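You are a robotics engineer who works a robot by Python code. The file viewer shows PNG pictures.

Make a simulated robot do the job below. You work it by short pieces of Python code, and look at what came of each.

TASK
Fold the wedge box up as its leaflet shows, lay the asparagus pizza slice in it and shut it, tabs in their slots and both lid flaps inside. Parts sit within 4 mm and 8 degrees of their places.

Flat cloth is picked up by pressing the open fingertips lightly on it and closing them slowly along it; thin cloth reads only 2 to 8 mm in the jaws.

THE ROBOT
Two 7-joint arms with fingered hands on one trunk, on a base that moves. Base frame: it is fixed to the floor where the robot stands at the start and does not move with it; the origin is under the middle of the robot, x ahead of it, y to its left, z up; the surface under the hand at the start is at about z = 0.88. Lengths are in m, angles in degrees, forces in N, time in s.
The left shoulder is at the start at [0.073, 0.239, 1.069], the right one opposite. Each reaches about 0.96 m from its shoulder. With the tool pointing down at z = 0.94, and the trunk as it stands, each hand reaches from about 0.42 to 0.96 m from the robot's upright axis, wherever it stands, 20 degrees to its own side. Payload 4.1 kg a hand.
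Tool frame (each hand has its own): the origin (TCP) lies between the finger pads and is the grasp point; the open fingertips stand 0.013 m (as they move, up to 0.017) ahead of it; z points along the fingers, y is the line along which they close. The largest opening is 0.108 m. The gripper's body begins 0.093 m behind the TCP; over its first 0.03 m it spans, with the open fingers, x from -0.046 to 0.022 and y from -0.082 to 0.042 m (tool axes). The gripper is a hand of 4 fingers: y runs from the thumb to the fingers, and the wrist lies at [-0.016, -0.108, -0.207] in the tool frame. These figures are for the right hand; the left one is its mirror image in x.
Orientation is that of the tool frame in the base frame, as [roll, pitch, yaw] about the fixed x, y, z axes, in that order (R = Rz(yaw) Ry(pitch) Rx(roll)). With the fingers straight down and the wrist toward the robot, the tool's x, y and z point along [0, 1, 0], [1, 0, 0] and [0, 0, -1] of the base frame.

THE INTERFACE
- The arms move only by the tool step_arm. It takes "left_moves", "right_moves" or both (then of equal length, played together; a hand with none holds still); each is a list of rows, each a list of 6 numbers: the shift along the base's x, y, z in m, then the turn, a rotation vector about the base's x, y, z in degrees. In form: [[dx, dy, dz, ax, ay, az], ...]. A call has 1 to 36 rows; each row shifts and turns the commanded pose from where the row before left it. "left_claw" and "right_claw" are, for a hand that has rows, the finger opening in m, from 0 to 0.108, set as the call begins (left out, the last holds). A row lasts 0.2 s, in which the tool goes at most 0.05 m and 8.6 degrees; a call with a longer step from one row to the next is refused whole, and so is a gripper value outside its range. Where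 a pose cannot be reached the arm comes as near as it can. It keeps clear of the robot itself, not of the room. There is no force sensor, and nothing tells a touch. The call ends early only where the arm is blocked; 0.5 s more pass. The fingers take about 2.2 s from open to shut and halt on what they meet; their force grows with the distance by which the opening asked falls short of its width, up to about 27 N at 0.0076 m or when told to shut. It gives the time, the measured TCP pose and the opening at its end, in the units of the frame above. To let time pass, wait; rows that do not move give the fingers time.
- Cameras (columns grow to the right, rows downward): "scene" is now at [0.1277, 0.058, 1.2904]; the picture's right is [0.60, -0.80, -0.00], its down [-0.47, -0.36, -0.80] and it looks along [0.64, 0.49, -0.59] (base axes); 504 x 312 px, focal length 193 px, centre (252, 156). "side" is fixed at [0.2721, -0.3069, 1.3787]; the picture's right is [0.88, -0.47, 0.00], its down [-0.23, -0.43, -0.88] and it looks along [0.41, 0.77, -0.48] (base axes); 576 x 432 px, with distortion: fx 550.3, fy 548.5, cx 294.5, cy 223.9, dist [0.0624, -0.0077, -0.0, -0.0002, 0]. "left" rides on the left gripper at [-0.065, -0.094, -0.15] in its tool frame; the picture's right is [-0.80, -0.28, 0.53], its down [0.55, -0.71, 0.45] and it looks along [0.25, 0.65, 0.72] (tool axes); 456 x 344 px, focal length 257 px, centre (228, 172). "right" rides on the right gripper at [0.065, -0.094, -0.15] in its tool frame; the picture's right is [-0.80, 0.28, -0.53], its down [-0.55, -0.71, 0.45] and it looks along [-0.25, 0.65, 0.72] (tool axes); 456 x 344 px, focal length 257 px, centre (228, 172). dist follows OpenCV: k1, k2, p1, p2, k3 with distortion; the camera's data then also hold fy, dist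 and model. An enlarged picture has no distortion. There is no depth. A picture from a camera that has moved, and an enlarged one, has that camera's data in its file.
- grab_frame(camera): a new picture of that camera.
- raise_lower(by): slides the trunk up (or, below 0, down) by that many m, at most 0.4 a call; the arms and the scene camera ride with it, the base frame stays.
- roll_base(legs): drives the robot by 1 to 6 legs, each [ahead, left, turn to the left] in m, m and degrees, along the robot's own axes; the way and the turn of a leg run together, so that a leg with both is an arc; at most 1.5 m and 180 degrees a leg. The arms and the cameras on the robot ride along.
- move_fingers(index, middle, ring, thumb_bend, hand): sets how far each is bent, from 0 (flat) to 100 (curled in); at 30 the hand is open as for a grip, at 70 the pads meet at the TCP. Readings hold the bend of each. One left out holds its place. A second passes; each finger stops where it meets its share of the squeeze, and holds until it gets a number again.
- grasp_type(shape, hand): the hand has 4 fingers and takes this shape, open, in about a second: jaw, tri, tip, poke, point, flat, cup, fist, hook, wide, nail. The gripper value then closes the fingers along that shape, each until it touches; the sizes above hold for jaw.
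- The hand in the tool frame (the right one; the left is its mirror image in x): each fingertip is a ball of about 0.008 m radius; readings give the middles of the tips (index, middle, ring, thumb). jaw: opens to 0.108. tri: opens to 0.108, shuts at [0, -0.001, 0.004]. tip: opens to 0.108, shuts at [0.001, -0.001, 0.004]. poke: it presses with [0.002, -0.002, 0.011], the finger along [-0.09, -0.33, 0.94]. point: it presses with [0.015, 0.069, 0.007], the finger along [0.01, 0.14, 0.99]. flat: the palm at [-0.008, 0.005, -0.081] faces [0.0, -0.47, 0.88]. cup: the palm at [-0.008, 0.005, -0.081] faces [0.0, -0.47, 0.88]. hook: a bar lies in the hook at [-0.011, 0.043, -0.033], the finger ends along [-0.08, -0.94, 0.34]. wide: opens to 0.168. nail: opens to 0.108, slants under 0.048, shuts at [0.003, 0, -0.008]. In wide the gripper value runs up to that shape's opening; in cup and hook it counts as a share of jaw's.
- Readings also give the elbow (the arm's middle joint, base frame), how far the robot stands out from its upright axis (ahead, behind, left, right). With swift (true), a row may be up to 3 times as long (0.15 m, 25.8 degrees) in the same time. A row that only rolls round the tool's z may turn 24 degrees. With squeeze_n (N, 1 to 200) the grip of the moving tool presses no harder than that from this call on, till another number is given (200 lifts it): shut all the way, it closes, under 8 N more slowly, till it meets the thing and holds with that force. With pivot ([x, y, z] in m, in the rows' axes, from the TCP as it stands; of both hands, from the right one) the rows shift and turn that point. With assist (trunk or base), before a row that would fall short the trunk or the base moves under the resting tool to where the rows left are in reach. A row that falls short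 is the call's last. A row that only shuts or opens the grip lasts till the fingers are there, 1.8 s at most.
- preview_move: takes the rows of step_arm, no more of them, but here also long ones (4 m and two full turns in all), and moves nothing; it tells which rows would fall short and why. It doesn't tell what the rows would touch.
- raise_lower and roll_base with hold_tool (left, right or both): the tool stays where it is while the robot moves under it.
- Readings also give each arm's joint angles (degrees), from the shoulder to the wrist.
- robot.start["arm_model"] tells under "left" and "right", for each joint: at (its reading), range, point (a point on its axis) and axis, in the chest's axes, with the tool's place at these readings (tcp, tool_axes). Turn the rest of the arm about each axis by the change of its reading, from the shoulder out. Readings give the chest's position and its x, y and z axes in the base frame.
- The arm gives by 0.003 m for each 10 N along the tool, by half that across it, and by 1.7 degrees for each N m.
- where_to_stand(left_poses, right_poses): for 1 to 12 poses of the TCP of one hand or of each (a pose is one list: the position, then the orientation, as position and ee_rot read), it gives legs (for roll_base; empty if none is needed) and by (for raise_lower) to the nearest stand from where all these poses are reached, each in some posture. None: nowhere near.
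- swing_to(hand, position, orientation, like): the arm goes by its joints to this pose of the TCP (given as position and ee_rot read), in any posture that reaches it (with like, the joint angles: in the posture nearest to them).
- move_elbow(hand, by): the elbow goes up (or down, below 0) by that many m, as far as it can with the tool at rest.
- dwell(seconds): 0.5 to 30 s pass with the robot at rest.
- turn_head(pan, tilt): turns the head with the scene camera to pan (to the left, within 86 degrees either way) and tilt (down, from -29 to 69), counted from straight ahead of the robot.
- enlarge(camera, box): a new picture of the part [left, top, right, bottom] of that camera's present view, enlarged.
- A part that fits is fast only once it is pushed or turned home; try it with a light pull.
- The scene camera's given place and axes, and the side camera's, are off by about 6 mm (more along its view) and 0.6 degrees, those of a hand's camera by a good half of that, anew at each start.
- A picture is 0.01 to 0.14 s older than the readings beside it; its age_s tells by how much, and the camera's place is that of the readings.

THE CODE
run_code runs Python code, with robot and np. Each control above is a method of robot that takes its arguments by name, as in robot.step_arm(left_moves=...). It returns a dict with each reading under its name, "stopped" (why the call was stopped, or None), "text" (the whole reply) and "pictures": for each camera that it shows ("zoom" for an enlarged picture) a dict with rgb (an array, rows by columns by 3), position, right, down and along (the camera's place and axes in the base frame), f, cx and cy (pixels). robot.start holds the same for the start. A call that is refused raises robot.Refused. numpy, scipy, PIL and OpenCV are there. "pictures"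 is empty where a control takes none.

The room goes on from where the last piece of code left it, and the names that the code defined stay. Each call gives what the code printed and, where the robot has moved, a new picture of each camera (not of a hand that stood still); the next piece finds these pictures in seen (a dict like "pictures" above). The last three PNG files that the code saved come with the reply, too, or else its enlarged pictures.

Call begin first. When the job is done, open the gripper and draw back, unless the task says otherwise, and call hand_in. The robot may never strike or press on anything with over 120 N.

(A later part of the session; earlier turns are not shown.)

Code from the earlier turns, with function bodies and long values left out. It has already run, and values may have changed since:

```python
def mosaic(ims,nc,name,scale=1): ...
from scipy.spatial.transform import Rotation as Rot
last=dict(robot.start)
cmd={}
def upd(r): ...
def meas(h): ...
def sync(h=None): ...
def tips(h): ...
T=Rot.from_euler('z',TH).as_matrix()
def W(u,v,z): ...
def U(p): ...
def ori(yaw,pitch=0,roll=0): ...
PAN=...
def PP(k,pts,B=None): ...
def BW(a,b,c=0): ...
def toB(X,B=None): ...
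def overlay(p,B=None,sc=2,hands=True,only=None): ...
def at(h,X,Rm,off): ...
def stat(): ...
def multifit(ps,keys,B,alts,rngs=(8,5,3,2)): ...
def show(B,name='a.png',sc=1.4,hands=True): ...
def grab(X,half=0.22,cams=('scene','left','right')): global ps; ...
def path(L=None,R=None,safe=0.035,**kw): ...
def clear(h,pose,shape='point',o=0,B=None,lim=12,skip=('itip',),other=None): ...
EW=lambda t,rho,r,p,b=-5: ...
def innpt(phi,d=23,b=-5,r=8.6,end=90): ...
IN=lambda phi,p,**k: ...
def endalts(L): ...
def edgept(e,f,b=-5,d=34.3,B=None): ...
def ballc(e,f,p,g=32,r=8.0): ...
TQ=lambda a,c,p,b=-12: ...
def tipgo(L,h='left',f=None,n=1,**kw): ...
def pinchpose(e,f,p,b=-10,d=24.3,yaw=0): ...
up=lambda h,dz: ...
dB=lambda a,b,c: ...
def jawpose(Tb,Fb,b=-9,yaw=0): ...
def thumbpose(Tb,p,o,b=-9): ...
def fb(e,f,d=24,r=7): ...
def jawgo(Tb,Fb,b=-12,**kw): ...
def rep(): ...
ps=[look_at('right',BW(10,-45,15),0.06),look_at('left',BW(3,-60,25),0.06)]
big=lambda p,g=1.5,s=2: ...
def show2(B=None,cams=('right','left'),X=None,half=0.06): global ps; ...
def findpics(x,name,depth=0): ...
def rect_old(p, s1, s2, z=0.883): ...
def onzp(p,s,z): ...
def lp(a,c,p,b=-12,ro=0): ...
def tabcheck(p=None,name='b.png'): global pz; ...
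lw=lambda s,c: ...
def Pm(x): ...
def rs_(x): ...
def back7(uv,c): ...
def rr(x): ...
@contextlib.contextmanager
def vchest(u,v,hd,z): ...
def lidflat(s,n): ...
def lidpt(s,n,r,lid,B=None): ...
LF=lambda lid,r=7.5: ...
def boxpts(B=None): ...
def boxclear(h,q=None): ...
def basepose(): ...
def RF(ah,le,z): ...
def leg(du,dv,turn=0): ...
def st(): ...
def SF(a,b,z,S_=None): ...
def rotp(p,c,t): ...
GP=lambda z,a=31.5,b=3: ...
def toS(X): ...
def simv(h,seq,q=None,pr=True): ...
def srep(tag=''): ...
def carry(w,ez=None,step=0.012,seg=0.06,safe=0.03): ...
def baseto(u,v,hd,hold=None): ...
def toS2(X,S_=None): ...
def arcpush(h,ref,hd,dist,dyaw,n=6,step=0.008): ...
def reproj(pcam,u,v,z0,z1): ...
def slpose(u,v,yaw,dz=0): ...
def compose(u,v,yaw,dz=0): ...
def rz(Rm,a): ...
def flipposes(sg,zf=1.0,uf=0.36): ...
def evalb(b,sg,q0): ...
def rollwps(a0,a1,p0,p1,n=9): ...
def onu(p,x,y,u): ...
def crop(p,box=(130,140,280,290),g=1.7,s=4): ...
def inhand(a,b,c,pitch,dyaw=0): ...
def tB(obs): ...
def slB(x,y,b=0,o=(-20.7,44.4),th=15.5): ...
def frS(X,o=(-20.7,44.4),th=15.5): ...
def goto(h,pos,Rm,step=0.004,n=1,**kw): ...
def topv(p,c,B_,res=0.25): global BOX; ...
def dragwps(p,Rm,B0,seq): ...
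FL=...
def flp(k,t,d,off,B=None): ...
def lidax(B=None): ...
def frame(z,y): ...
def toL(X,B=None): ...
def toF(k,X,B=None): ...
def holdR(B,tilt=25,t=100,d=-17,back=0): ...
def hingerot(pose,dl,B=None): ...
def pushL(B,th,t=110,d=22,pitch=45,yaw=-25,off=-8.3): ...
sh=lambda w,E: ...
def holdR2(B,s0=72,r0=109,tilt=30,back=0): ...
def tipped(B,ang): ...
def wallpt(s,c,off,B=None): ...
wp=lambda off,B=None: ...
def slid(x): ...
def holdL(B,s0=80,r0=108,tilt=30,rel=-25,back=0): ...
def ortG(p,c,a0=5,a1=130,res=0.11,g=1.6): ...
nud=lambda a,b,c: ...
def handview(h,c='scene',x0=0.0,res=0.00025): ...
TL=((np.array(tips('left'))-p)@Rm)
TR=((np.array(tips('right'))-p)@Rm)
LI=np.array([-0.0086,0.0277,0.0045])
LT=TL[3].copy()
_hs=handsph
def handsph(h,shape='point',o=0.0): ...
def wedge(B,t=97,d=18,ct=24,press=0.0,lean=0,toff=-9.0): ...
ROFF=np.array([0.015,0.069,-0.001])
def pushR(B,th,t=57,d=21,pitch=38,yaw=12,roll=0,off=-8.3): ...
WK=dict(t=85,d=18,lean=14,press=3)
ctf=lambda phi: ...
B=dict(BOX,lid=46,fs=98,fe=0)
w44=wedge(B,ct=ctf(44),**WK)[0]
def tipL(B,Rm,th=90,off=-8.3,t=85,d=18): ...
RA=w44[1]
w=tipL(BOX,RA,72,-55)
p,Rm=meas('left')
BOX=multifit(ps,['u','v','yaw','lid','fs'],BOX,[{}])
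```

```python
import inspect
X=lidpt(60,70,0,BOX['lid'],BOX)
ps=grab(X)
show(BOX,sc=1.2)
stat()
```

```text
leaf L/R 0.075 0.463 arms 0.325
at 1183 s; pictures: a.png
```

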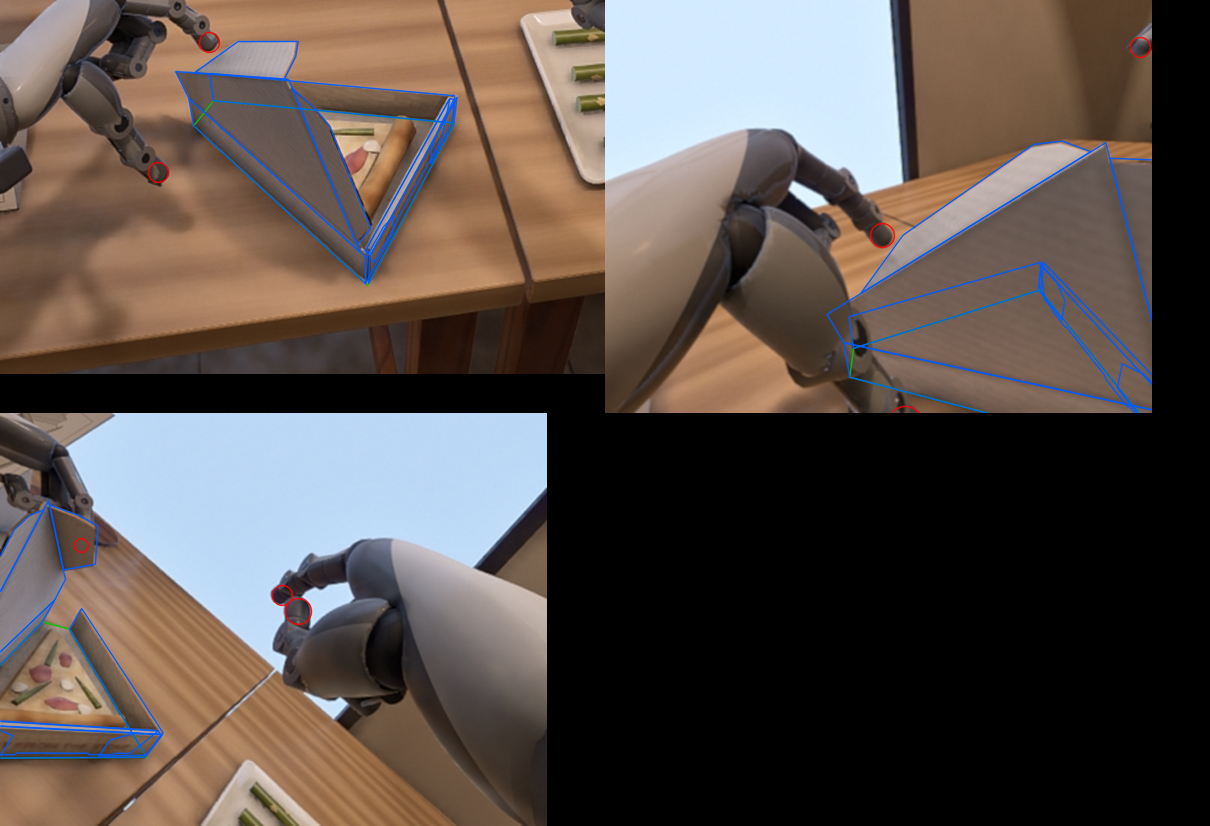

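```python
print(np.round(last['left_joint angles']), U(np.array(last['left_elbow'])).round(3))
def Bphi(phi,B=None,**k): return dict(B or BOX,lid=90-phi,**k)
w44=wedge(Bphi(44,fs=98),ct=ctf(44),**WK); print(w44[1:], np.abs(w44[0][1]-RA).max())
seqA=[tipL(Bphi(p),RA,np.interp(p,[44,94],[98,88])) for p in (94,84,74,64,54)]+[w44[0]]+[wedge(Bphi(p,fs=98),ct=ctf(p),**WK)[0] for p in(37,30,24,19)]
for p,w in zip((94,84,74,64,54,44,37,30,24,19),seqA):
    B=Bphi(p,fs=np.interp(p,[44,94],[98,88]))
    th=w[0]+w[1]@LT
    print(p,'idx',U(w[0]+w[1]@LI).round(3),'thumb',U(th).round(3),toL(th,Bphi(90)).round(0),clear('left',w,'wj',0,B,lim=8,skip=('itip',)))
simv('left',[(None,w,None) for w in seqA])
ez=U(np.array(last['left_elbow']))[2]
simv('left',[(None,None,ez-0.06)]+[(None,w,None) for w in seqA])
```

```text
[ 43.  46. -65.  89. -65.   0. 159.] [0.092 0.429 1.139]
(np.float64(37.6), np.float64(98.8)) 0.004984070098335472
94 idx [ 0.448 -0.029  1.006] thumb [0.372 0.014 0.953] [126.  35. -69.] {}
84 idx [ 0.457 -0.042  1.003] thumb [0.381 0.001 0.95 ] [125.  31. -54.] {}
74 idx [ 0.465 -0.054  0.996] thumb [ 0.389 -0.011  0.943] [125.  25. -39.] {}
64 idx [ 0.473 -0.064  0.987] thumb [ 0.396 -0.021  0.934] [125.  16. -27.] {}
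54 idx [ 0.479 -0.074  0.977] thumb [ 0.402 -0.03   0.923] [124.   5. -16.] {'wl': ('ttip', 8), 'lid': ('ttip', 8), 'fs': ('index', 7)}
44 idx [ 0.483 -0.08   0.963] thumb [ 0.406 -0.037  0.91 ] [123.  -8.  -8.] {'wl': ('ttip', -1), 'lid': ('ttip', 2), 'fs': ('index', 3)}
37 idx [ 0.485 -0.084  0.954] thumb [ 0.407 -0.037  0.908] [124. -11.  -8.] {'wl': ('ttip', -1), 'lid': ('ttip', 2), 'fs': ('index', 3)}
30 idx [ 0.488 -0.087  0.944] thumb [ 0.407 -0.037  0.906] [124. -13.  -8.] {'wl': ('ttip', -1), 'lid': ('ttip', 2), 'fs': ('index', 2)}
24 idx [ 0.489 -0.089  0.936] thumb [ 0.406 -0.037  0.904] [123. -15.  -8.] {'wl': ('ttip', -1), 'lid': ('ttip', 1), 'fs': ('index', 2)}
19 idx [ 0.49  -0.09   0.928] thumb [ 0.405 -0.038  0.903] [121. -16.  -8.] {'wl': ('ttip', -1), 'lid': ('ttip', 1), 'fs': ('index', 2)}
[-0.22 -0.05  2.9   1.33] [ 0.43 -0.01  0.99] [ 43.  44. -67.  88. -66.  -2. 159.] err 0.0 leaf 0.081 box 0.061 elb [0.1  0.42 1.14] 
[-0.22 -0.05  2.9   1.33] [ 0.44 -0.03  0.99] [ 44.  42. -67.  85. -66.  -2. 159.] err 0.0 leaf 0.084 box 0.049 elb [0.11 0.41 1.13] 
[-0.22 -0.05  2.9   1.33] [ 0.45 -0.04  0.98] [ 44.  39. -66.  83. -66.  -1. 158.] err 0.0 leaf 0.082 box 0.037 elb [0.11 0.39 1.12] 
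[-0.22 -0.05  2.9   1.33] [ 0.45 -0.05  0.97] [ 43.  36. -64.  80. -67.   1. 156.] err 0.0 leaf 0.076 box 0.025 elb [0.11 0.38 1.11] 
[-0.22 -0.05  2.9   1.33] [ 0.46 -0.06  0.96] [ 41.  33. -60.  77. -67.   3. 153.] err 0.0 leaf 0.071 box 0.014 elb [0.11 0.36 1.09] 
[-0.22 -0.05  2.9   1.33] [ 0.46 -0.06  0.95] [ 39.  29. -57.  74. -67.   5. 149.] err 0.0 leaf 0.067 box 0.001 elb [0.1  0.34 1.08] 
[-0.22 -0.05  2.9   1.33] [ 0.47 -0.07  0.94] [ 51.  34. -76.  75. -59.  -4. 156.] err 0.0 leaf 0.071 box -0.005 elb [0.15 0.36 1.14] 
[-0.22 -0.05  2.9   1.33] [ 0.47 -0.07  0.93] [ 61.  35. -92.  76. -48. -10. 158.] err 0.0 leaf 0.076 box -0.01 elb [0.18 0.35 1.19] 
[-0.22 -0.05  2.9   1.33] [ 0.47 -0.07  0.93] [  69.   34. -103.   77.  -39.  -14.  158.] err 0.0 leaf 0.083 box -0.012 elb [0.2  0.33 1.23] 
[-0.22 -0.05  2.9   1.33] [ 0.47 -0.07  0.92] [  75.   33. -112.   78.  -31.  -16.  158.] err 0.0 leaf 0.089 box -0.014 elb [0.22 0.31 1.26] 
[-0.22 -0.05  2.9   1.33] [ 0.43 -0.    1.  ] [ 43.  45. -65.  88. -65.   0. 159.] err 0.0 leaf 0.073 box 0.077 elb [0.09 0.43 1.14] -> [ 40.  44. -59.  87. -79.   5. 170.] box 0.077
[-0.22 -0.05  2.9   1.33] [ 0.43 -0.01  0.99] [ 43.  44. -65.  87. -76.  -0. 170.] err 0.0 leaf 0.081 box 0.061 elb [0.1  0.42 1.14] 
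[-0.22 -0.05  2.9   1.33] [ 0.44 -0.03  0.99] [ 44.  42. -65.  85. -76.   0. 170.] err 0.0 leaf 0.084 box 0.049 elb [0.11 0.41 1.13] 
[-0.22 -0.05  2.9   1.33] [ 0.45 -0.04  0.98] [ 43.  39. -64.  82. -77.   1. 168.] err 0.0 leaf 0.082 box 0.037 elb [0.11 0.39 1.12] 
[-0.22 -0.05  2.9   1.33] [ 0.45 -0.05  0.97] [ 42.  35. -60.  79. -76.   4. 164.] err 0.0 leaf 0.076 box 0.025 elb [0.11 0.37 1.1 ] 
[-0.22 -0.05  2.9   1.33] [ 0.46 -0.06  0.96] [ 39.  32. -57.  76. -76.   6. 159.] err 0.0 leaf 0.071 box 0.014 elb [0.1  0.36 1.09] 
[-0.22 -0.05  2.9   1.33] [ 0.46 -0.06  0.95] [ 37.  28. -54.  73. -75.   7. 155.] err 0.0 leaf 0.067 box 0.001 elb [0.1  0.34 1.07] 
[-0.22 -0.05  2.9   1.33] [ 0.47 -0.07  0.94] [ 51.  34. -76.  74. -65.  -3. 162.] err 0.0 leaf 0.071 box -0.005 elb [0.15 0.36 1.14] 
[-0.22 -0.05  2.9   1.33] [ 0.47 -0.07  0.93] [ 63.  35. -94.  75. -52. -10. 163.] err 0.0 leaf 0.076 box -0.01 elb [0.19 0.35 1.2 ] 
[-0.22 -0.05  2.9   1.33] [ 0.47 -0.07  0.93] [  70.   34. -105.   76.  -42.  -14.  163.] err 0.0 leaf 0.083 box -0.012 elb [0.21 0.33 1.24] 
[-0.22 -0.05  2.9   1.33] [ 0.47 -0.07  0.92] [  76.   32. -114.   77.  -34.  -16.  163.] err 0.0 leaf 0.089 box -0.014 elb [0.22 0.31 1.27]
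at 1183 s; pictures: none, as the robot has not moved
```

```python
def rows_of(h,ws,step=0.01,astep=4):
    cur=cmd[h]; rows=[]
    for w in ws:
        rv=Rot.from_matrix(w[1]@cur[1].T).as_rotvec(); d=w[0]-cur[0]
        n=max(1,int(np.ceil(np.linalg.norm(d)/step)),int(np.ceil(np.degrees(np.linalg.norm(rv))/astep)))
        rows+=[[*(d/n),*np.degrees(rv/n)]]*n; cur=w
    return [[float(x) for x in r] for r in rows]
rw=rows_of('left',seqA); print(len(rw))
r=robot.preview_move(left_moves=rw); print(r['text'])
```

```text
20
every row is in reach
left fingertips at the last pose, as now bent (base frame): [[0.484, 0.107, 0.926], [0.435, 0.149, 0.97], [0.432, 0.167, 0.968], [0.386, 0.122, 0.902]]
at 1183 s; pictures: scene, side
```

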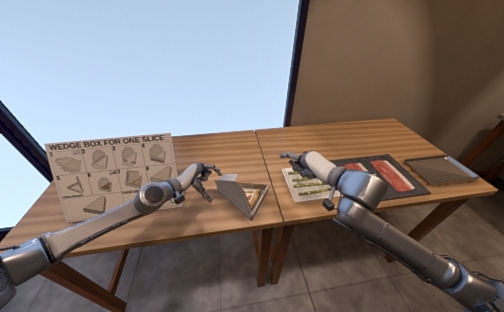

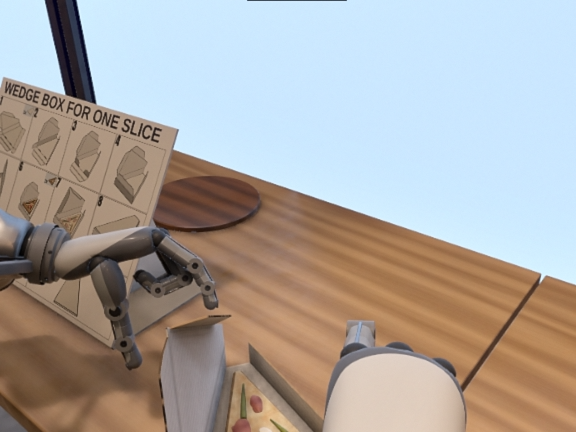

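```python
path(L=[(cmd['left'][0]+[0,0,0.012],cmd['left'][1])],step=0.006)
r=upd(robot.move_elbow(hand='left',by=-0.06)); print(r['text'][:400])
print(np.round(last['left_joint angles']), U(np.array(last['left_elbow'])).round(3)); stat()
print((meas('left')[0]-cmd['left'][0])*1000, np.array(last['left_fingertips']).round(4))
```

```text
left at [0.398  0.1679 1.0141] err mm [-1.5  0.7 -0.5] deg [-0.1  0.1  0. ] open 0.0864 elbow [-0.0792, 0.4413, 1.1619]
time_s: 1185.6
left_position: [0.3975, 0.1666, 1.0146]
left_ee_rot: [145.6, 31.6, 75.6]
left_opening: 0.0864
left_shape: fingers
left_bend: [56.0, 100.0, 100.0, 14.0]
left_fingertips: [[-0.009, 0.0271, 0.005], [0.0103, -0.0089, -0.0625], [0.027, -0.0104, -0.0682], [0.0094, -0.0732, -0.0024]]
left_joint angles: [36.1, 42.2, -58.3, 103.5, 12.7, -15.3, 74.5]
left_elbow: [-0.1057, 0.4134, 1.1025]
righ
[ 36.  42. -58. 104.  13. -15.  74.] [0.063 0.422 1.102]
leaf L/R 0.081 0.465 arms 0.323
[-2.0091 -0.5702  0.0477] [[-0.009   0.0271  0.005 ]
 [ 0.0103 -0.0089 -0.0625]
 [ 0.027  -0.0104 -0.0682]
 [ 0.0094 -0.0732 -0.0024]]
at 1186 s; pictures: scene, left, side
```

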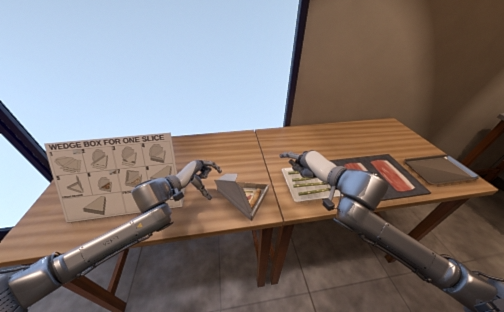

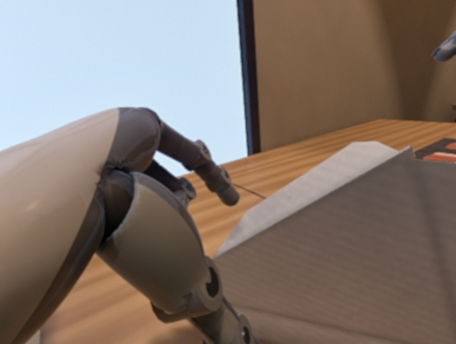

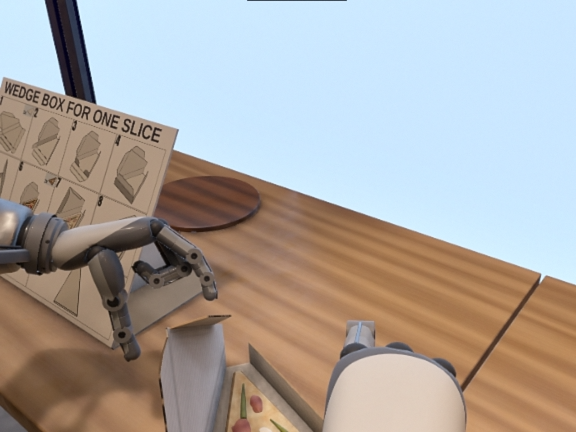

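```python
CR=np.array([0.065,-0.094,-0.15]); CA=np.array([-0.25,0.65,0.72]); CRt=np.array([-0.8,0.28,-0.53]); CD=np.array([-0.55,-0.71,0.45])
def camview(w,X):
    c=w[0]+w[1]@CR; d=w[1].T@(X-c); return np.array([228+257*(d@CRt)/(d@CA),172+257*(d@CD)/(d@CA),np.linalg.norm(d)*1000]).round(0)
Xc=BW(70,0,60)
for p,y,pt in [((0.36,-0.27,1.08),25,35),((0.36,-0.27,1.08),45,25),((0.38,-0.24,1.06),45,20),((0.40,-0.22,1.04),35,20),((0.42,-0.22,1.03),30,25)]:
    w=(W(*p),ori(y,pt)); print(p,y,pt,camview(w,Xc),[clear('right',w,'point',0,Bphi(f),lim=40,skip=()) for f in(94,70,44)])
    simv('right',[(None,w,None)])
```

```text
(0.36, -0.27, 1.08) 25 35 [ 68. 204. 357.] [{}, {}, {}]
[-0.22 -0.05  2.9   1.32] [ 0.36 -0.27  1.08] [  2.  50. -21. 136.  12. -44.  38.] err 0.0 leaf 0.459 box 0.196 elb [-0.07 -0.57  1.07] 
(0.36, -0.27, 1.08) 45 25 [132. 189. 385.] [{}, {}, {}]
[-0.22 -0.05  2.9   1.32] [ 0.36 -0.27  1.08] [ 16.  74. -32. 132.  48. -29.  23.] err 0.0 leaf 0.451 box 0.199 elb [-0.02 -0.64  1.22] 
(0.38, -0.24, 1.06) 45 20 [140. 186. 346.] [{}, {}, {}]
[-0.22 -0.05  2.9   1.32] [ 0.38 -0.24  1.06] [ 23.  66. -35. 129.  48. -40.  22.] err 0.0 leaf 0.405 box 0.165 elb [ 0.02 -0.61  1.18] 
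(0.4, -0.22, 1.04) 35 20 [122. 188. 302.] [{}, {'fs': ('itip', 40)}, {'lid': ('itip', 32), 'fs': ('itip', 34), 'fe': ('itip', 39)}]
[-0.22 -0.05  2.9   1.32] [ 0.4  -0.22  1.04] [ 21.  53. -34. 127.  32. -51.  31.] err 0.0 leaf 0.377 box 0.137 elb [ 0.03 -0.56  1.11] 
(0.42, -0.22, 1.03) 30 25 [ 94. 194. 277.] [{}, {}, {}]
[-0.22 -0.05  2.9   1.32] [ 0.42 -0.22  1.03] [ 18.  48. -32. 123.  22. -48.  33.] err 0.0 leaf 0.375 box 0.136 elb [ 0.02 -0.54  1.08]
at 1186 s; pictures: none, as the robot has not moved
```

```python
path(R=[(W(0.38,-0.25,1.06),ori(42,20))],step=0.015)
w=tipL(BOX,RA,72,-13); goto('left',*w)
EL=cmd['left'][0]-w[0]; print('EL',EL*1000)
def itipL(): return tips('left')[0]
def look4(X=None,half=0.16,cams=('scene','left','right','side')):
    return grab(BW(80,10,50) if X is None else X,half,cams)
look4()
Bf=multifit(ps,['u','v','yaw','lid','fs'],BOX,[{}],rngs=(4,3,2))
print(toF('fs',itipL(),Bf).round(1))
show(Bf,sc=1.2)
```

```text
right at [ 0.4483 -0.0811  1.059 ] err mm [ 1.1  2.1 -1. ] deg [-0.2  0.2  0.1] open 0.0 elbow [0.245, -0.558, 1.1837]
left at [0.3973 0.1619 0.9988] err mm [-1.1  0.4  0.3] deg [ 0.1 -0.2 -0.1] open 0.0864 elbow [-0.1082, 0.4028, 1.0923]
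left over [-1.1  0.4  0.3]
EL [ 0. -0.  0.]
{'u': 0.3813, 'v': -0.1668, 'yaw': 55.5, 'lid': -4.0, 'fs': 71.8} score 285.34
[ 85.8  16.9 -12.7]
at 1189 s; pictures: scene, right, left, side, a.png
```

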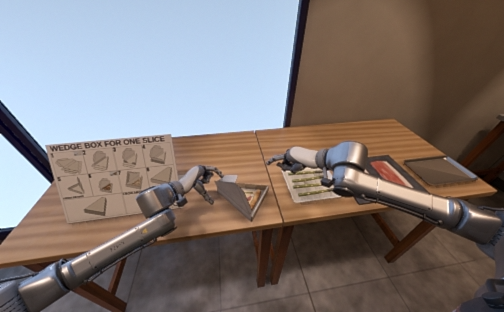

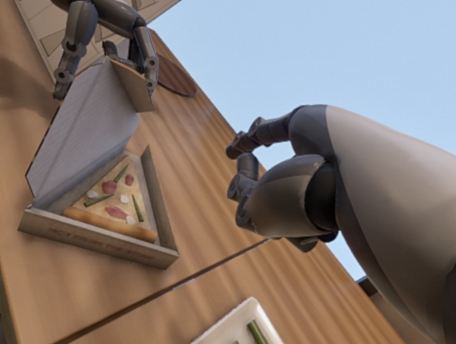

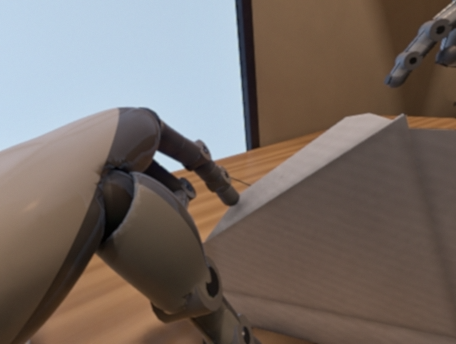

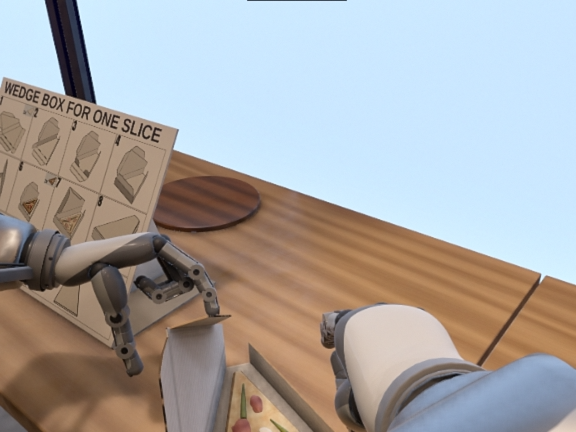

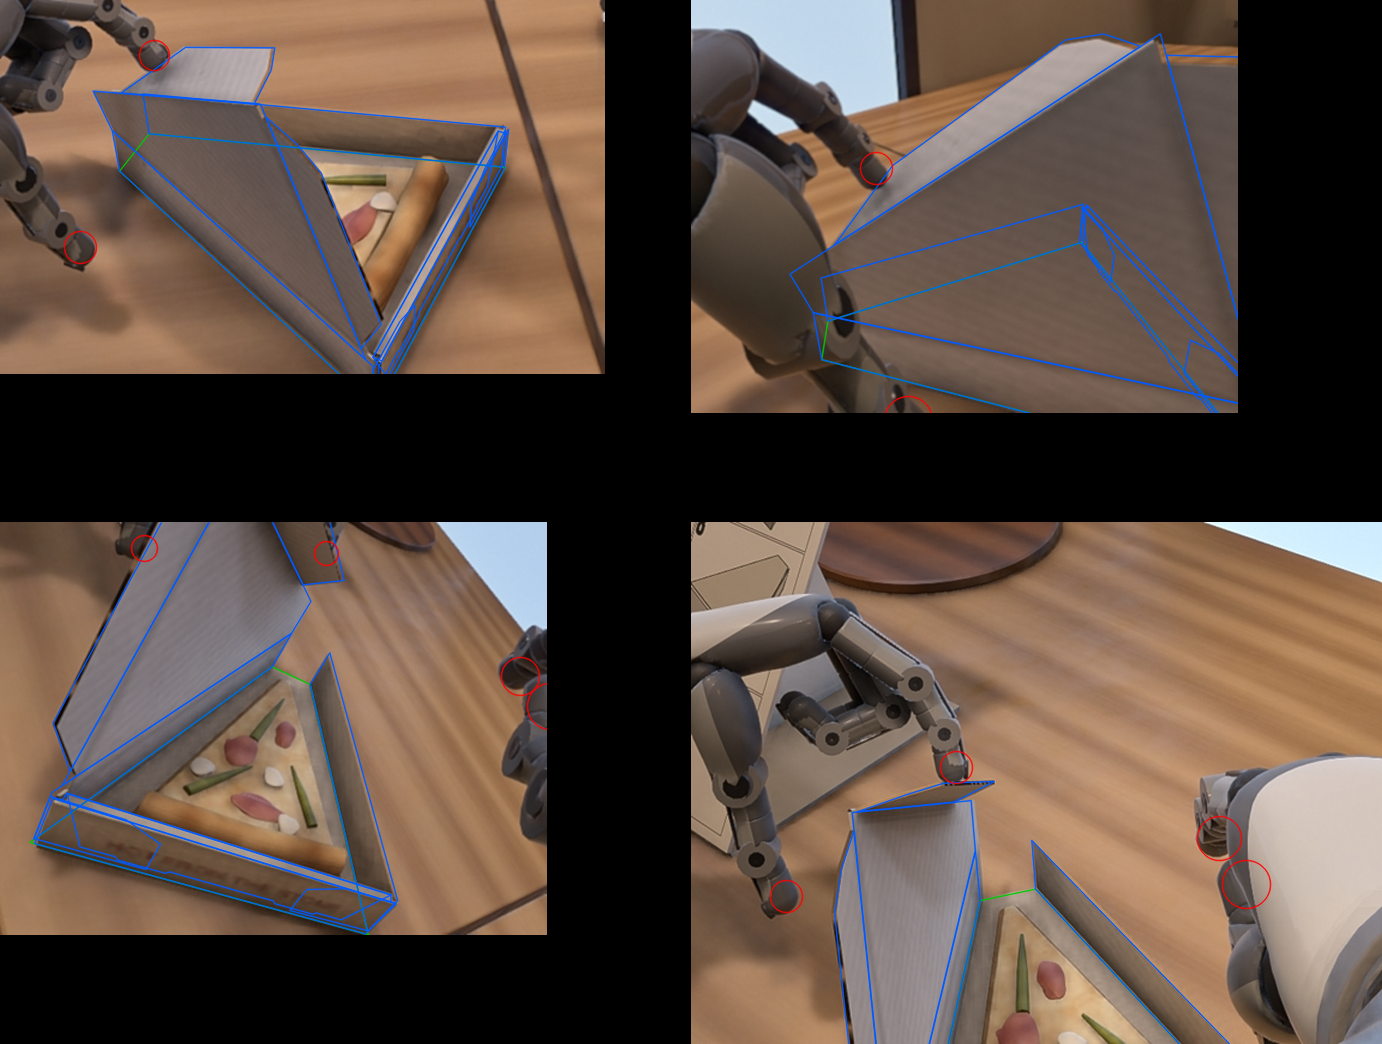

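```python
BOX.update({k:Bf[k] for k in('u','v','yaw','lid','fs')})
path(L=[tipL(Bphi(94),RA,72,-8.3),tipL(Bphi(92),RA,82,-8.3),tipL(Bphi(88),RA,88,-8.3),tipL(Bphi(82),RA,89,-8.3)],step=0.003)
look4(BW(80,20,70),0.17)
Bf=multifit(ps,['u','v','yaw','lid','fs'],BOX,[dict(lid=8,fs=86),dict(lid=0,fs=80)],rngs=(5,3,2))
print(toF('fs',itipL(),Bf).round(1), np.array(last['left_fingertips'][0]).round(4))
show(Bf,sc=1.2)
```

```text
left at [0.4155 0.1449 0.9868] err mm [ 0.2  0.3 -0.5] deg [ 0.1 -0.2  0. ] open 0.0876 elbow [-0.0909, 0.3794, 1.0782]
{'u': 0.3796, 'v': -0.1699, 'yaw': 56.0, 'lid': 10.8, 'fs': 74.5} score 286.86
[83.2 16.2 -6.5] [-0.0099  0.0274  0.0052]
at 1192 s; pictures: scene, left, side, a.png
```

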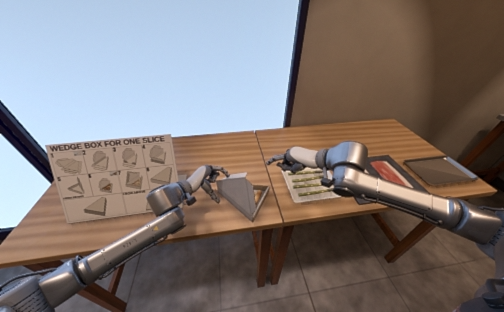

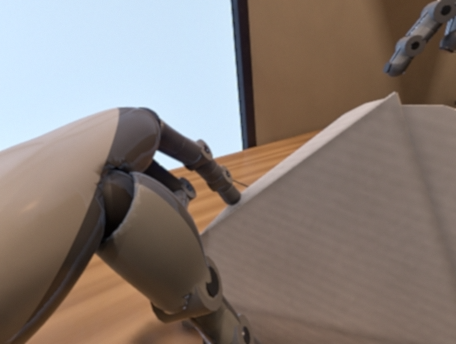

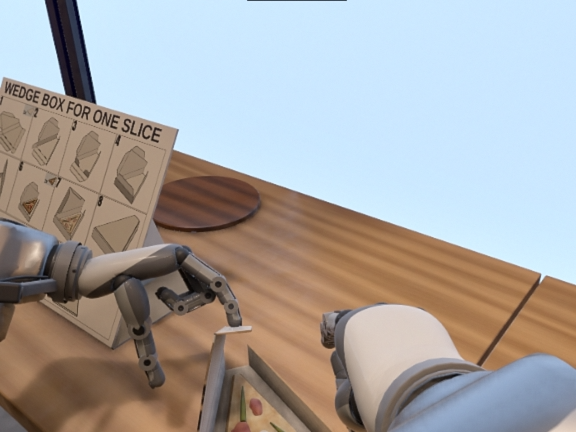

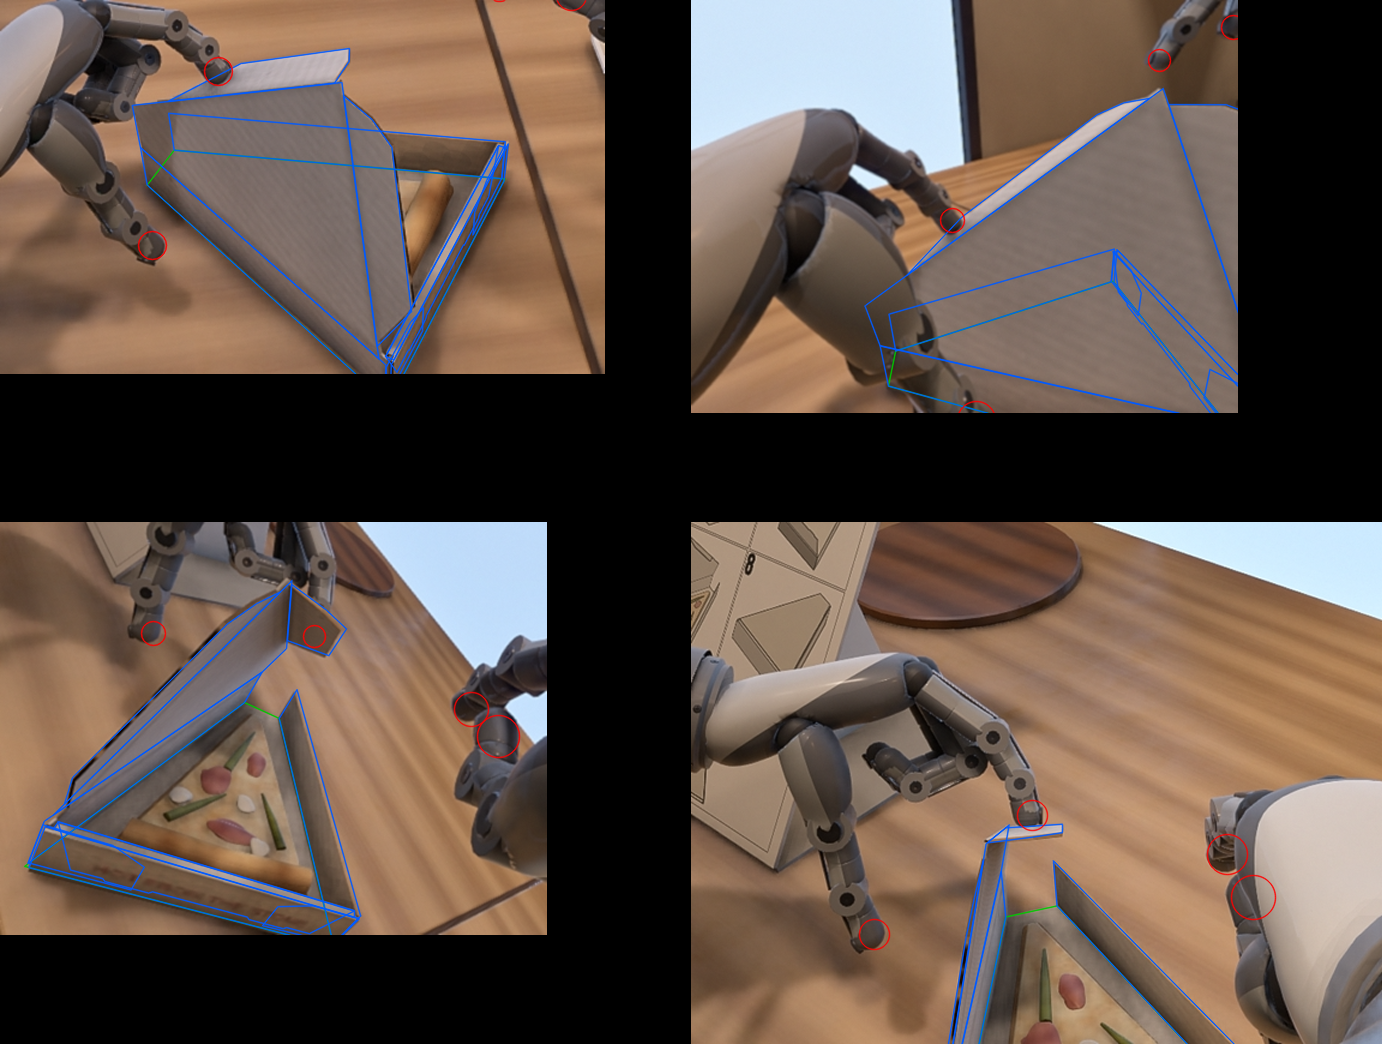

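```python
B1=multifit(ps,['u','v','yaw','lid','fs','wl'],BOX,[dict(lid=8,fs=86),dict(lid=10,fs=76),dict(lid=10,fs=80,wl=92)],rngs=(4,3,2,2))
B2=multifit(ps,['u','v','yaw','lid','fs','rx','ry','z'],BOX,[dict(lid=8,fs=86),dict(lid=10,fs=76),dict(lid=8,fs=80,rx=2)],rngs=(4,3,2,2))
B3=multifit(ps,['lid','fs'],BOX,[dict(lid=8,fs=86),dict(lid=10,fs=76)],rngs=(4,3,2,2))
for B in(B1,B2,B3): print(toF('fs',itipL(),B).round(1))
mosaic([overlay(ps[2],B2,sc=2,hands=True),overlay(ps[0],B2,sc=1.8,hands=True)],2,'a.png')
```

```text
{'u': 0.3789, 'v': -0.1693, 'yaw': 56.0, 'lid': 7.3, 'fs': 74.9, 'wl': 92.5} score 288.02
{'u': 0.3799, 'v': -0.1695, 'yaw': 56.3, 'lid': 9.4, 'fs': 75.9, 'rx': 1.2, 'ry': -0.2, 'z': 0.8809} score 295.73
{'lid': 11.1, 'fs': 78.6} score 207.39
[82.9 16.  -6.6]
[83.6 16.3 -6.4]
[86.2 15.1 -5.5]
at 1192 s; pictures: a.png
```

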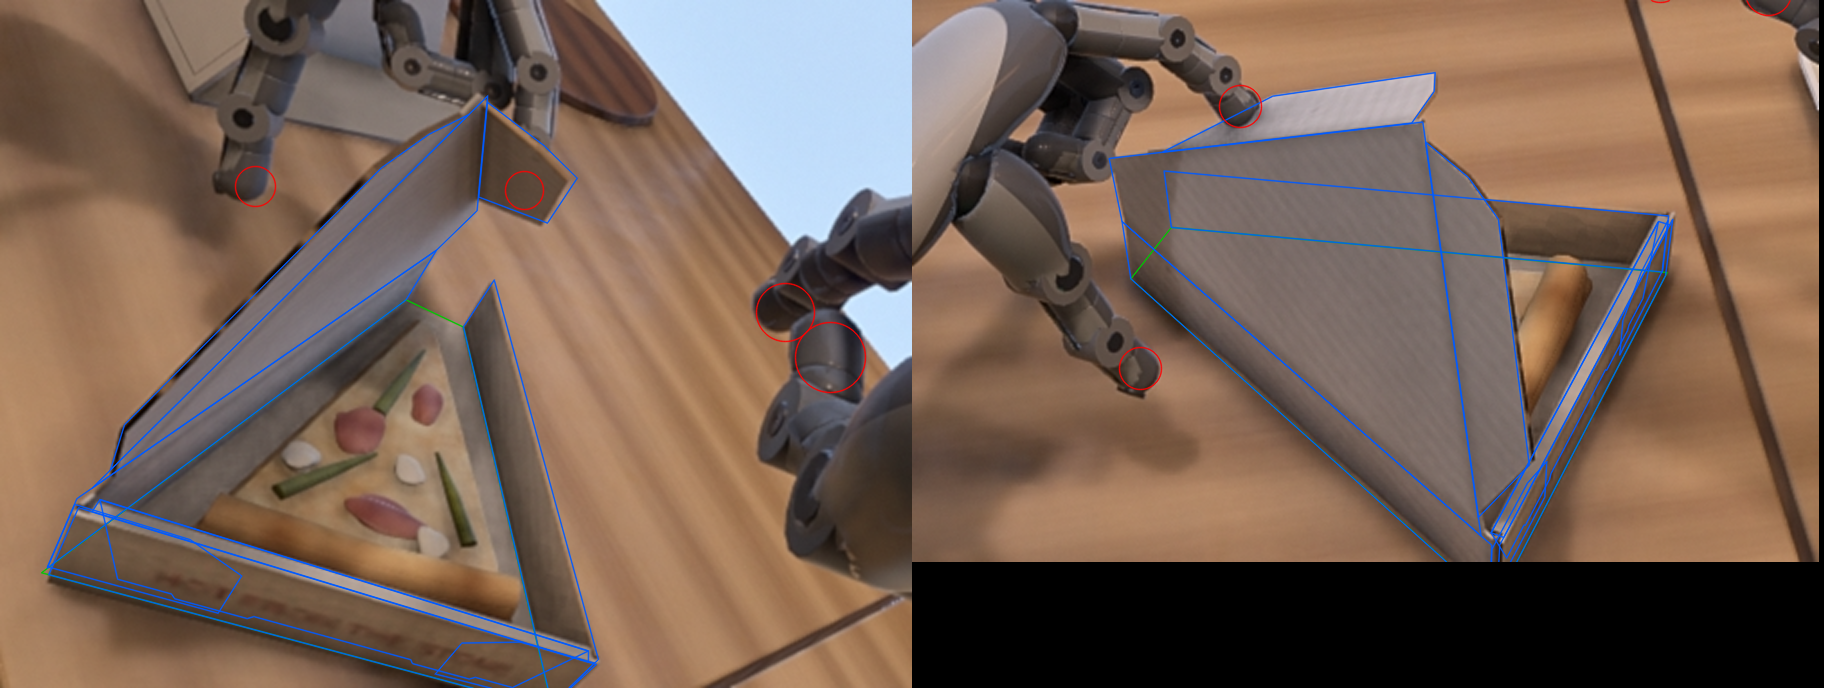

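```python
BOX.update({k:Bf[k] for k in('u','v','yaw','lid','fs')})
OFFL=-6.5
def fitnow(keys=('u','v','yaw','lid','fs'),alts=({},),B=None,X=None,half=0.17,cams=('scene','left','right','side'),rngs=(5,3,2),sc=1.2):
    look4(BW(80,10,60) if X is None else X,half,cams)
    B=multifit(ps,list(keys),B or BOX,list(alts),rngs=rngs)
    print('idx',toF('fs',itipL(),B).round(1),'thumb',toL(tips('left')[3],dict(B,lid=0)).round(1),'tips',np.array(last['left_fingertips'])[[0,3]].round(4).tolist())
    show(B,sc=sc); return B
path(L=[tipL(Bphi(p),RA,77,OFFL,t=84,d=17) for p in(75,70,65)],step=0.003)
Bf=fitnow(alts=[dict(lid=25,fs=76),dict(lid=20,fs=76)])
```

```text
left at [0.4328 0.1339 0.9762] err mm [ 0.3  1.7 -0.6] deg [ 0.1 -0.2  0. ] open 0.0857 elbow [-0.0753, 0.3702, 1.0709]
{'u': 0.3774, 'v': -0.1733, 'yaw': 56.4, 'lid': 24.1, 'fs': 78.7} score 257.79
idx [80.5 16.9 -7.4] thumb [134.2  19.3 -31.7] tips [[-0.0104, 0.0257, 0.0049], [0.0094, -0.0732, -0.0024]]
at 1194 s; pictures: scene, left, side, a.png
```

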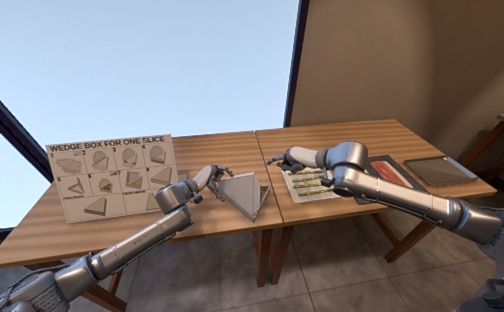

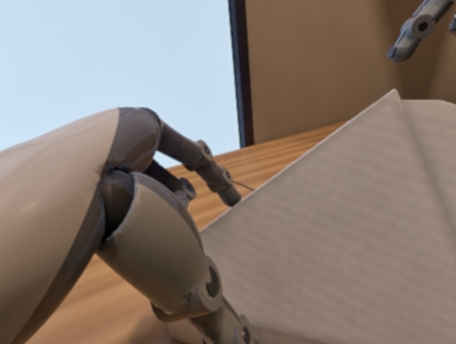

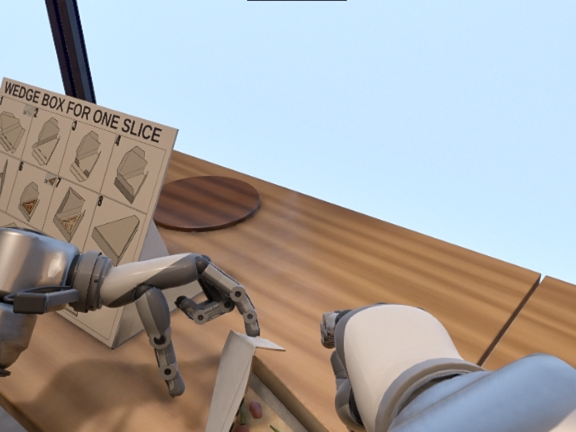

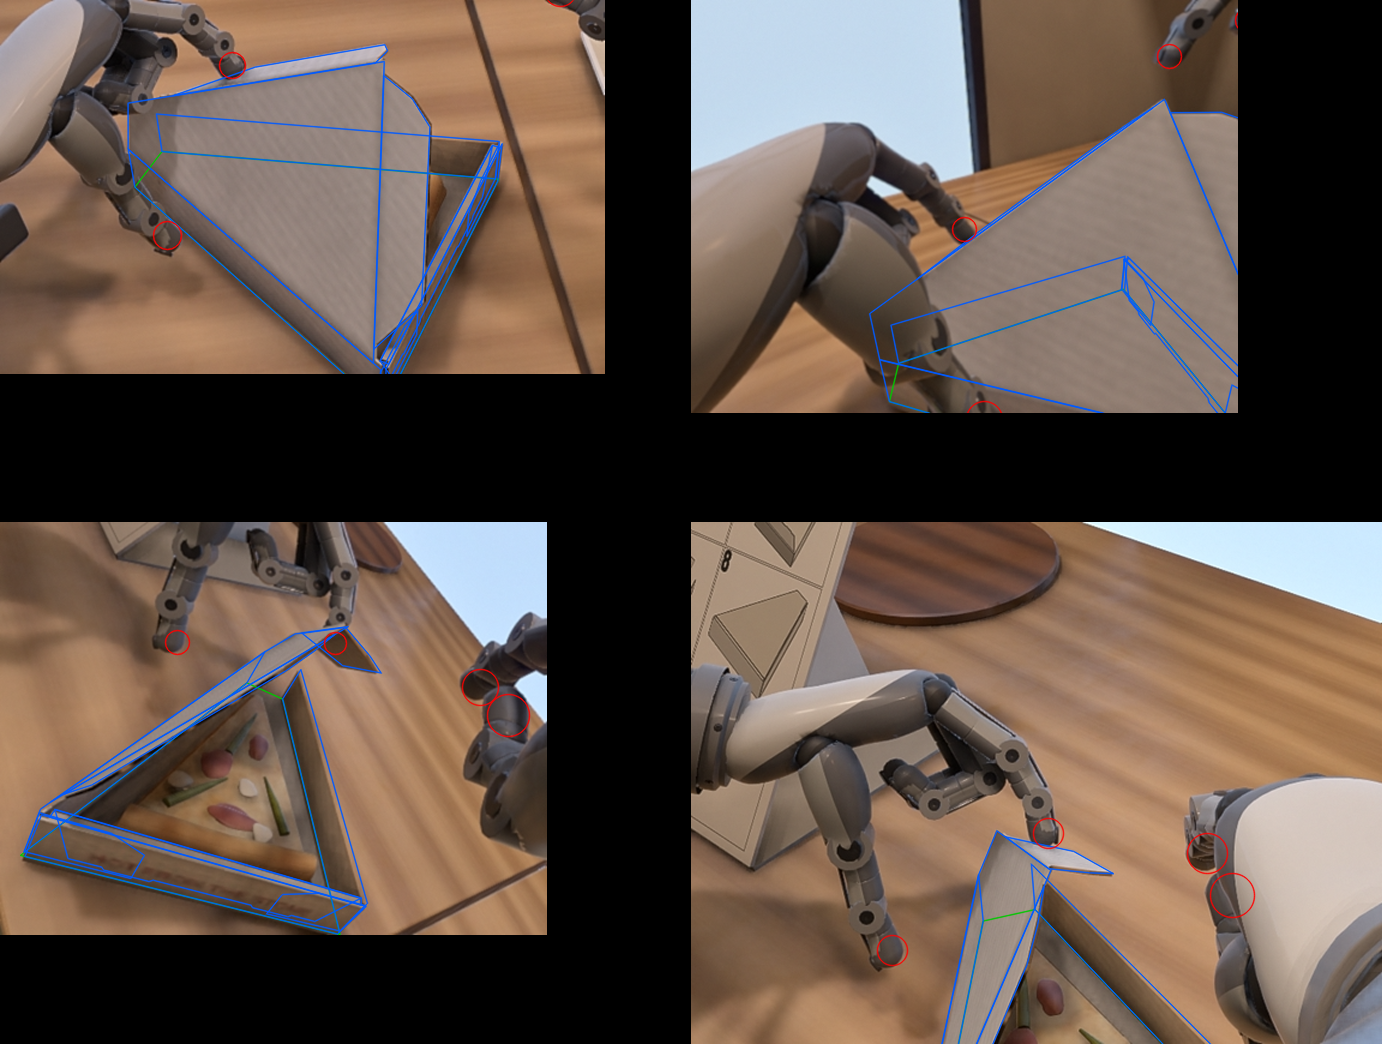

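```python
BOX.update({k:Bf[k] for k in('u','v','yaw','lid','fs')})
print(FL, PAN['fs'][2], PAN['fe'][2])
LI0=LI.copy()
LIm=np.array(last['left_fingertips'][0])
for p in(66,58,52,48,44,40,36):
    for th in(80,):
        B=Bphi(p,fs=th); w=at('left',flp('fs',80,17,-7.3,B),RA,LIm); tp=w[0]+w[1]@LT
        print(p,th,'thumb',toL(tp,Bphi(90)).round(1),'on lid frame',toL(tp,B).round(1),'z',round((tp[2]-0.881)*1000,1),clear('left',w,'wj',0,B,lim=8,skip=('itip',)))
print('corner',U(BW(0,87.3,0)).round(4))
```

```text
{'fe': (array([ 19. , 119.2]), array([0.624 , 0.7814]), array([-0.7814,  0.624 ])), 'fs': (array([234.,  73.]), array([-0.5411,  0.841 ]), array([0.841 , 0.5411]))} [(211.4, 108.4), (215.8, 159.5), (161, 244.6), (144, 247.6), (125, 242.6)] [(117, 242), (97.3, 247.4), (80.8, 245.3), (22, 171), (24, 125.4)]
66 80 thumb [134.2  18.8 -31.8] on lid frame [134.3   4.2 -36.7] z 56.2 {}
58 80 thumb [134.3  11.4 -22.4] on lid frame [134.3  -2.2 -25. ] z 48.8 {}
52 80 thumb [134.3   4.9 -16.1] on lid frame [134.3  -6.  -15.7] z 42.4 {}
48 80 thumb [134.3   0.3 -12.3] on lid frame [134.3  -8.   -9.3] z 37.8 {'wl': ('ttip', 3), 'lid': ('ttip', 3)}
44 80 thumb [134.3  -4.6  -8.8] on lid frame [134.3  -9.5  -2.8] z 33.0 {'wl': ('ttip', 0), 'lid': ('ttip', 1)}
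40 80 thumb [134.3  -9.7  -5.6] on lid frame [134.3 -10.5   3.8] z 27.9 {'wl': ('ttip', -3), 'lid': ('ttip', 0)}
36 80 thumb [134.3 -15.   -2.8] on lid frame [134.3 -11.1  10.5] z 22.6 {'wl': ('ttip', -6), 'lid': ('ttip', 0)}
corner [ 0.3047 -0.125   0.8822]
at 1194 s; pictures: none, as the robot has not moved
```

```python
def blockR(B,b=-20,c=20,gap=0,yaw=40,pitch=35,roll=0): return at('right',BW(-8.3-gap,b,c,B),ori(yaw,pitch,roll),ROFF)
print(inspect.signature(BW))
for yaw,pitch in[(12,38),(30,35),(42,25),(42,35),(55,30),(55,40)]:
    for b in(-20,-35):
        w=blockR(BOX,b,yaw=yaw,pitch=pitch)
        print(yaw,pitch,b,[clear('right',w,'point',0,Bphi(f),lim=14,skip=('itip',)) for f in(66,44)],camview(w,BW(100,-40,60)))
    simv('right',[(None,w,None)])
```

```text
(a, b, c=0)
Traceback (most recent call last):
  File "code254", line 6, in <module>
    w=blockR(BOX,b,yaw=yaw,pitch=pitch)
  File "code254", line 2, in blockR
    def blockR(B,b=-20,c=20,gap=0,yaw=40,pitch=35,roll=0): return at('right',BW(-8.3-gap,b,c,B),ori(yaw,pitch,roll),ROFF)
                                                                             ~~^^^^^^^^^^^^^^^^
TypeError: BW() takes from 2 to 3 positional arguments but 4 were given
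at 1194 s; pictures: none, as the robot has not moved
```

```python
def blockR(B,b=-20,c=20,gap=0,yaw=40,pitch=35,roll=0): return at('right',BW(-8.3-gap,b,c),ori(yaw,pitch,roll),ROFF)
for yaw,pitch in[(12,38),(30,35),(42,25),(42,35),(55,30),(55,40)]:
    for b in(-20,-35):
        w=blockR(BOX,b,yaw=yaw,pitch=pitch)
        print(yaw,pitch,b,[clear('right',w,'point',0,Bphi(f),lim=14,skip=('itip',)) for f in(66,44)],camview(w,BW(100,-40,60)))
    simv('right',[(None,w,None)])
print(PP('end',[-20,0,-0.8],BOX), toB(PP('end',[-20,0,-0.8],BOX)), toB(PP('end',[-20,0,0.8],BOX)))
```

```text
12 38 -20 [{'end': ('index', 8), 'sp': ('index', 8), 'inn': ('index', 13), 'table': ('thumb', -3)}, {'end': ('index', 8), 'sp': ('index', 8), 'inn': ('index', 13), 'table': ('thumb', -3)}] [203.  73. 313.]
12 38 -35 [{'end': ('index', 8), 'sp': ('index', 8), 'inn': ('index', 13), 'table': ('thumb', -3)}, {'end': ('index', 8), 'sp': ('index', 8), 'inn': ('index', 13), 'table': ('thumb', -3)}] [195.  65. 303.]
[-0.22 -0.05  2.9   1.33] [ 0.35 -0.23  0.86] [-12.   9. -18. 105. -19. -18.  25.] err 0.0 leaf 0.376 box 0.073 elb [-0.18 -0.34  0.95] 
30 35 -20 [{'end': ('index', 9), 'sp': ('index', 10), 'table': ('thumb', 2)}, {'end': ('index', 9), 'sp': ('index', 10), 'table': ('thumb', 2)}] [227.  86. 326.]
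30 35 -35 [{'end': ('index', 9), 'sp': ('index', 10), 'table': ('thumb', 2)}, {'end': ('index', 9), 'sp': ('index', 10), 'table': ('thumb', 2)}] [218.  79. 318.]
[-0.22 -0.05  2.9   1.33] [ 0.36 -0.24  0.86] [ -5.  33. -28. 107.  11. -15.  16.] err 0.0 leaf 0.396 box 0.083 elb [-0.13 -0.48  1.  ] 
42 25 -20 [{'end': ('index', 8), 'sp': ('index', 8), 'inn': ('index', 13)}, {'end': ('index', 8), 'sp': ('index', 8), 'inn': ('index', 13)}] [251.  85. 324.]
42 25 -35 [{'er': ('index', 13), 'end': ('index', 8), 'sp': ('index', 8), 'inn': ('index', 13)}, {'er': ('index', 13), 'end': ('index', 8), 'sp': ('index', 8), 'inn': ('index', 13)}] [242.  78. 319.]
[-0.22 -0.05  2.9   1.33] [ 0.37 -0.25  0.87] [  8.  51. -40. 110.  31. -19.  13.] err 0.0 leaf 0.4 box 0.082 elb [-0.05 -0.56  1.08] 
42 35 -20 [{'end': ('index', 10), 'sp': ('index', 10), 'table': ('thumb', 2)}, {'end': ('index', 10), 'sp': ('index', 10), 'table': ('thumb', 2)}] [241.  98. 332.]
42 35 -35 [{'end': ('index', 10), 'sp': ('index', 10), 'table': ('thumb', 2)}, {'end': ('index', 10), 'sp': ('index', 10), 'table': ('thumb', 2)}] [232.  91. 327.]
[-0.22 -0.05  2.9   1.33] [ 0.37 -0.25  0.86] [  5.  48. -40. 104.  31.  -4.   9.] err 0.0 leaf 0.406 box 0.085 elb [-0.06 -0.55  1.06] 
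55 30 -20 [{'end': ('index', 9), 'sp': ('index', 9), 'inn': ('index', 14), 'table': ('thumb', 8)}, {'end': ('index', 9), 'sp': ('index', 9), 'inn': ('index', 14), 'table': ('thumb', 8)}] [262. 104. 331.]
55 30 -35 [{'er': ('index', 13), 'end': ('index', 9), 'sp': ('index', 9), 'inn': ('index', 14), 'table': ('thumb', 8)}, {'er': ('index', 13), 'end': ('index', 9), 'sp': ('index', 9), 'inn': ('index', 14), 'table': ('thumb', 8)}] [253.  97. 328.]
[-0.22 -0.05  2.9   1.33] [ 0.38 -0.26  0.87] [ 31.  64. -73. 101.  52.  10.   5.] err 0.0 leaf 0.409 box 0.08 elb [ 0.05 -0.59  1.18] 
55 40 -20 [{'end': ('index', 11), 'sp': ('index', 12), 'table': ('thumb', -6)}, {'end': ('index', 11), 'sp': ('index', 12), 'table': ('thumb', -6)}] [252. 116. 338.]
55 40 -35 [{'end': ('index', 11), 'sp': ('index', 12), 'table': ('thumb', -6)}, {'end': ('index', 11), 'sp': ('index', 12), 'table': ('thumb', -6)}] [242. 109. 335.]
[-0.22 -0.05  2.9   1.33] [ 0.38 -0.25  0.86] [ 27.  60. -72.  93.  43.  24.  10.] err 0.0 leaf 0.413 box 0.083 elb [ 0.04 -0.58  1.15] 
[ 0.4149 -0.0145  0.9022] [-1.0117  0.     19.9904] [ 0.5882 -0.     20.0073]
at 1194 s; pictures: none, as the robot has not moved
```

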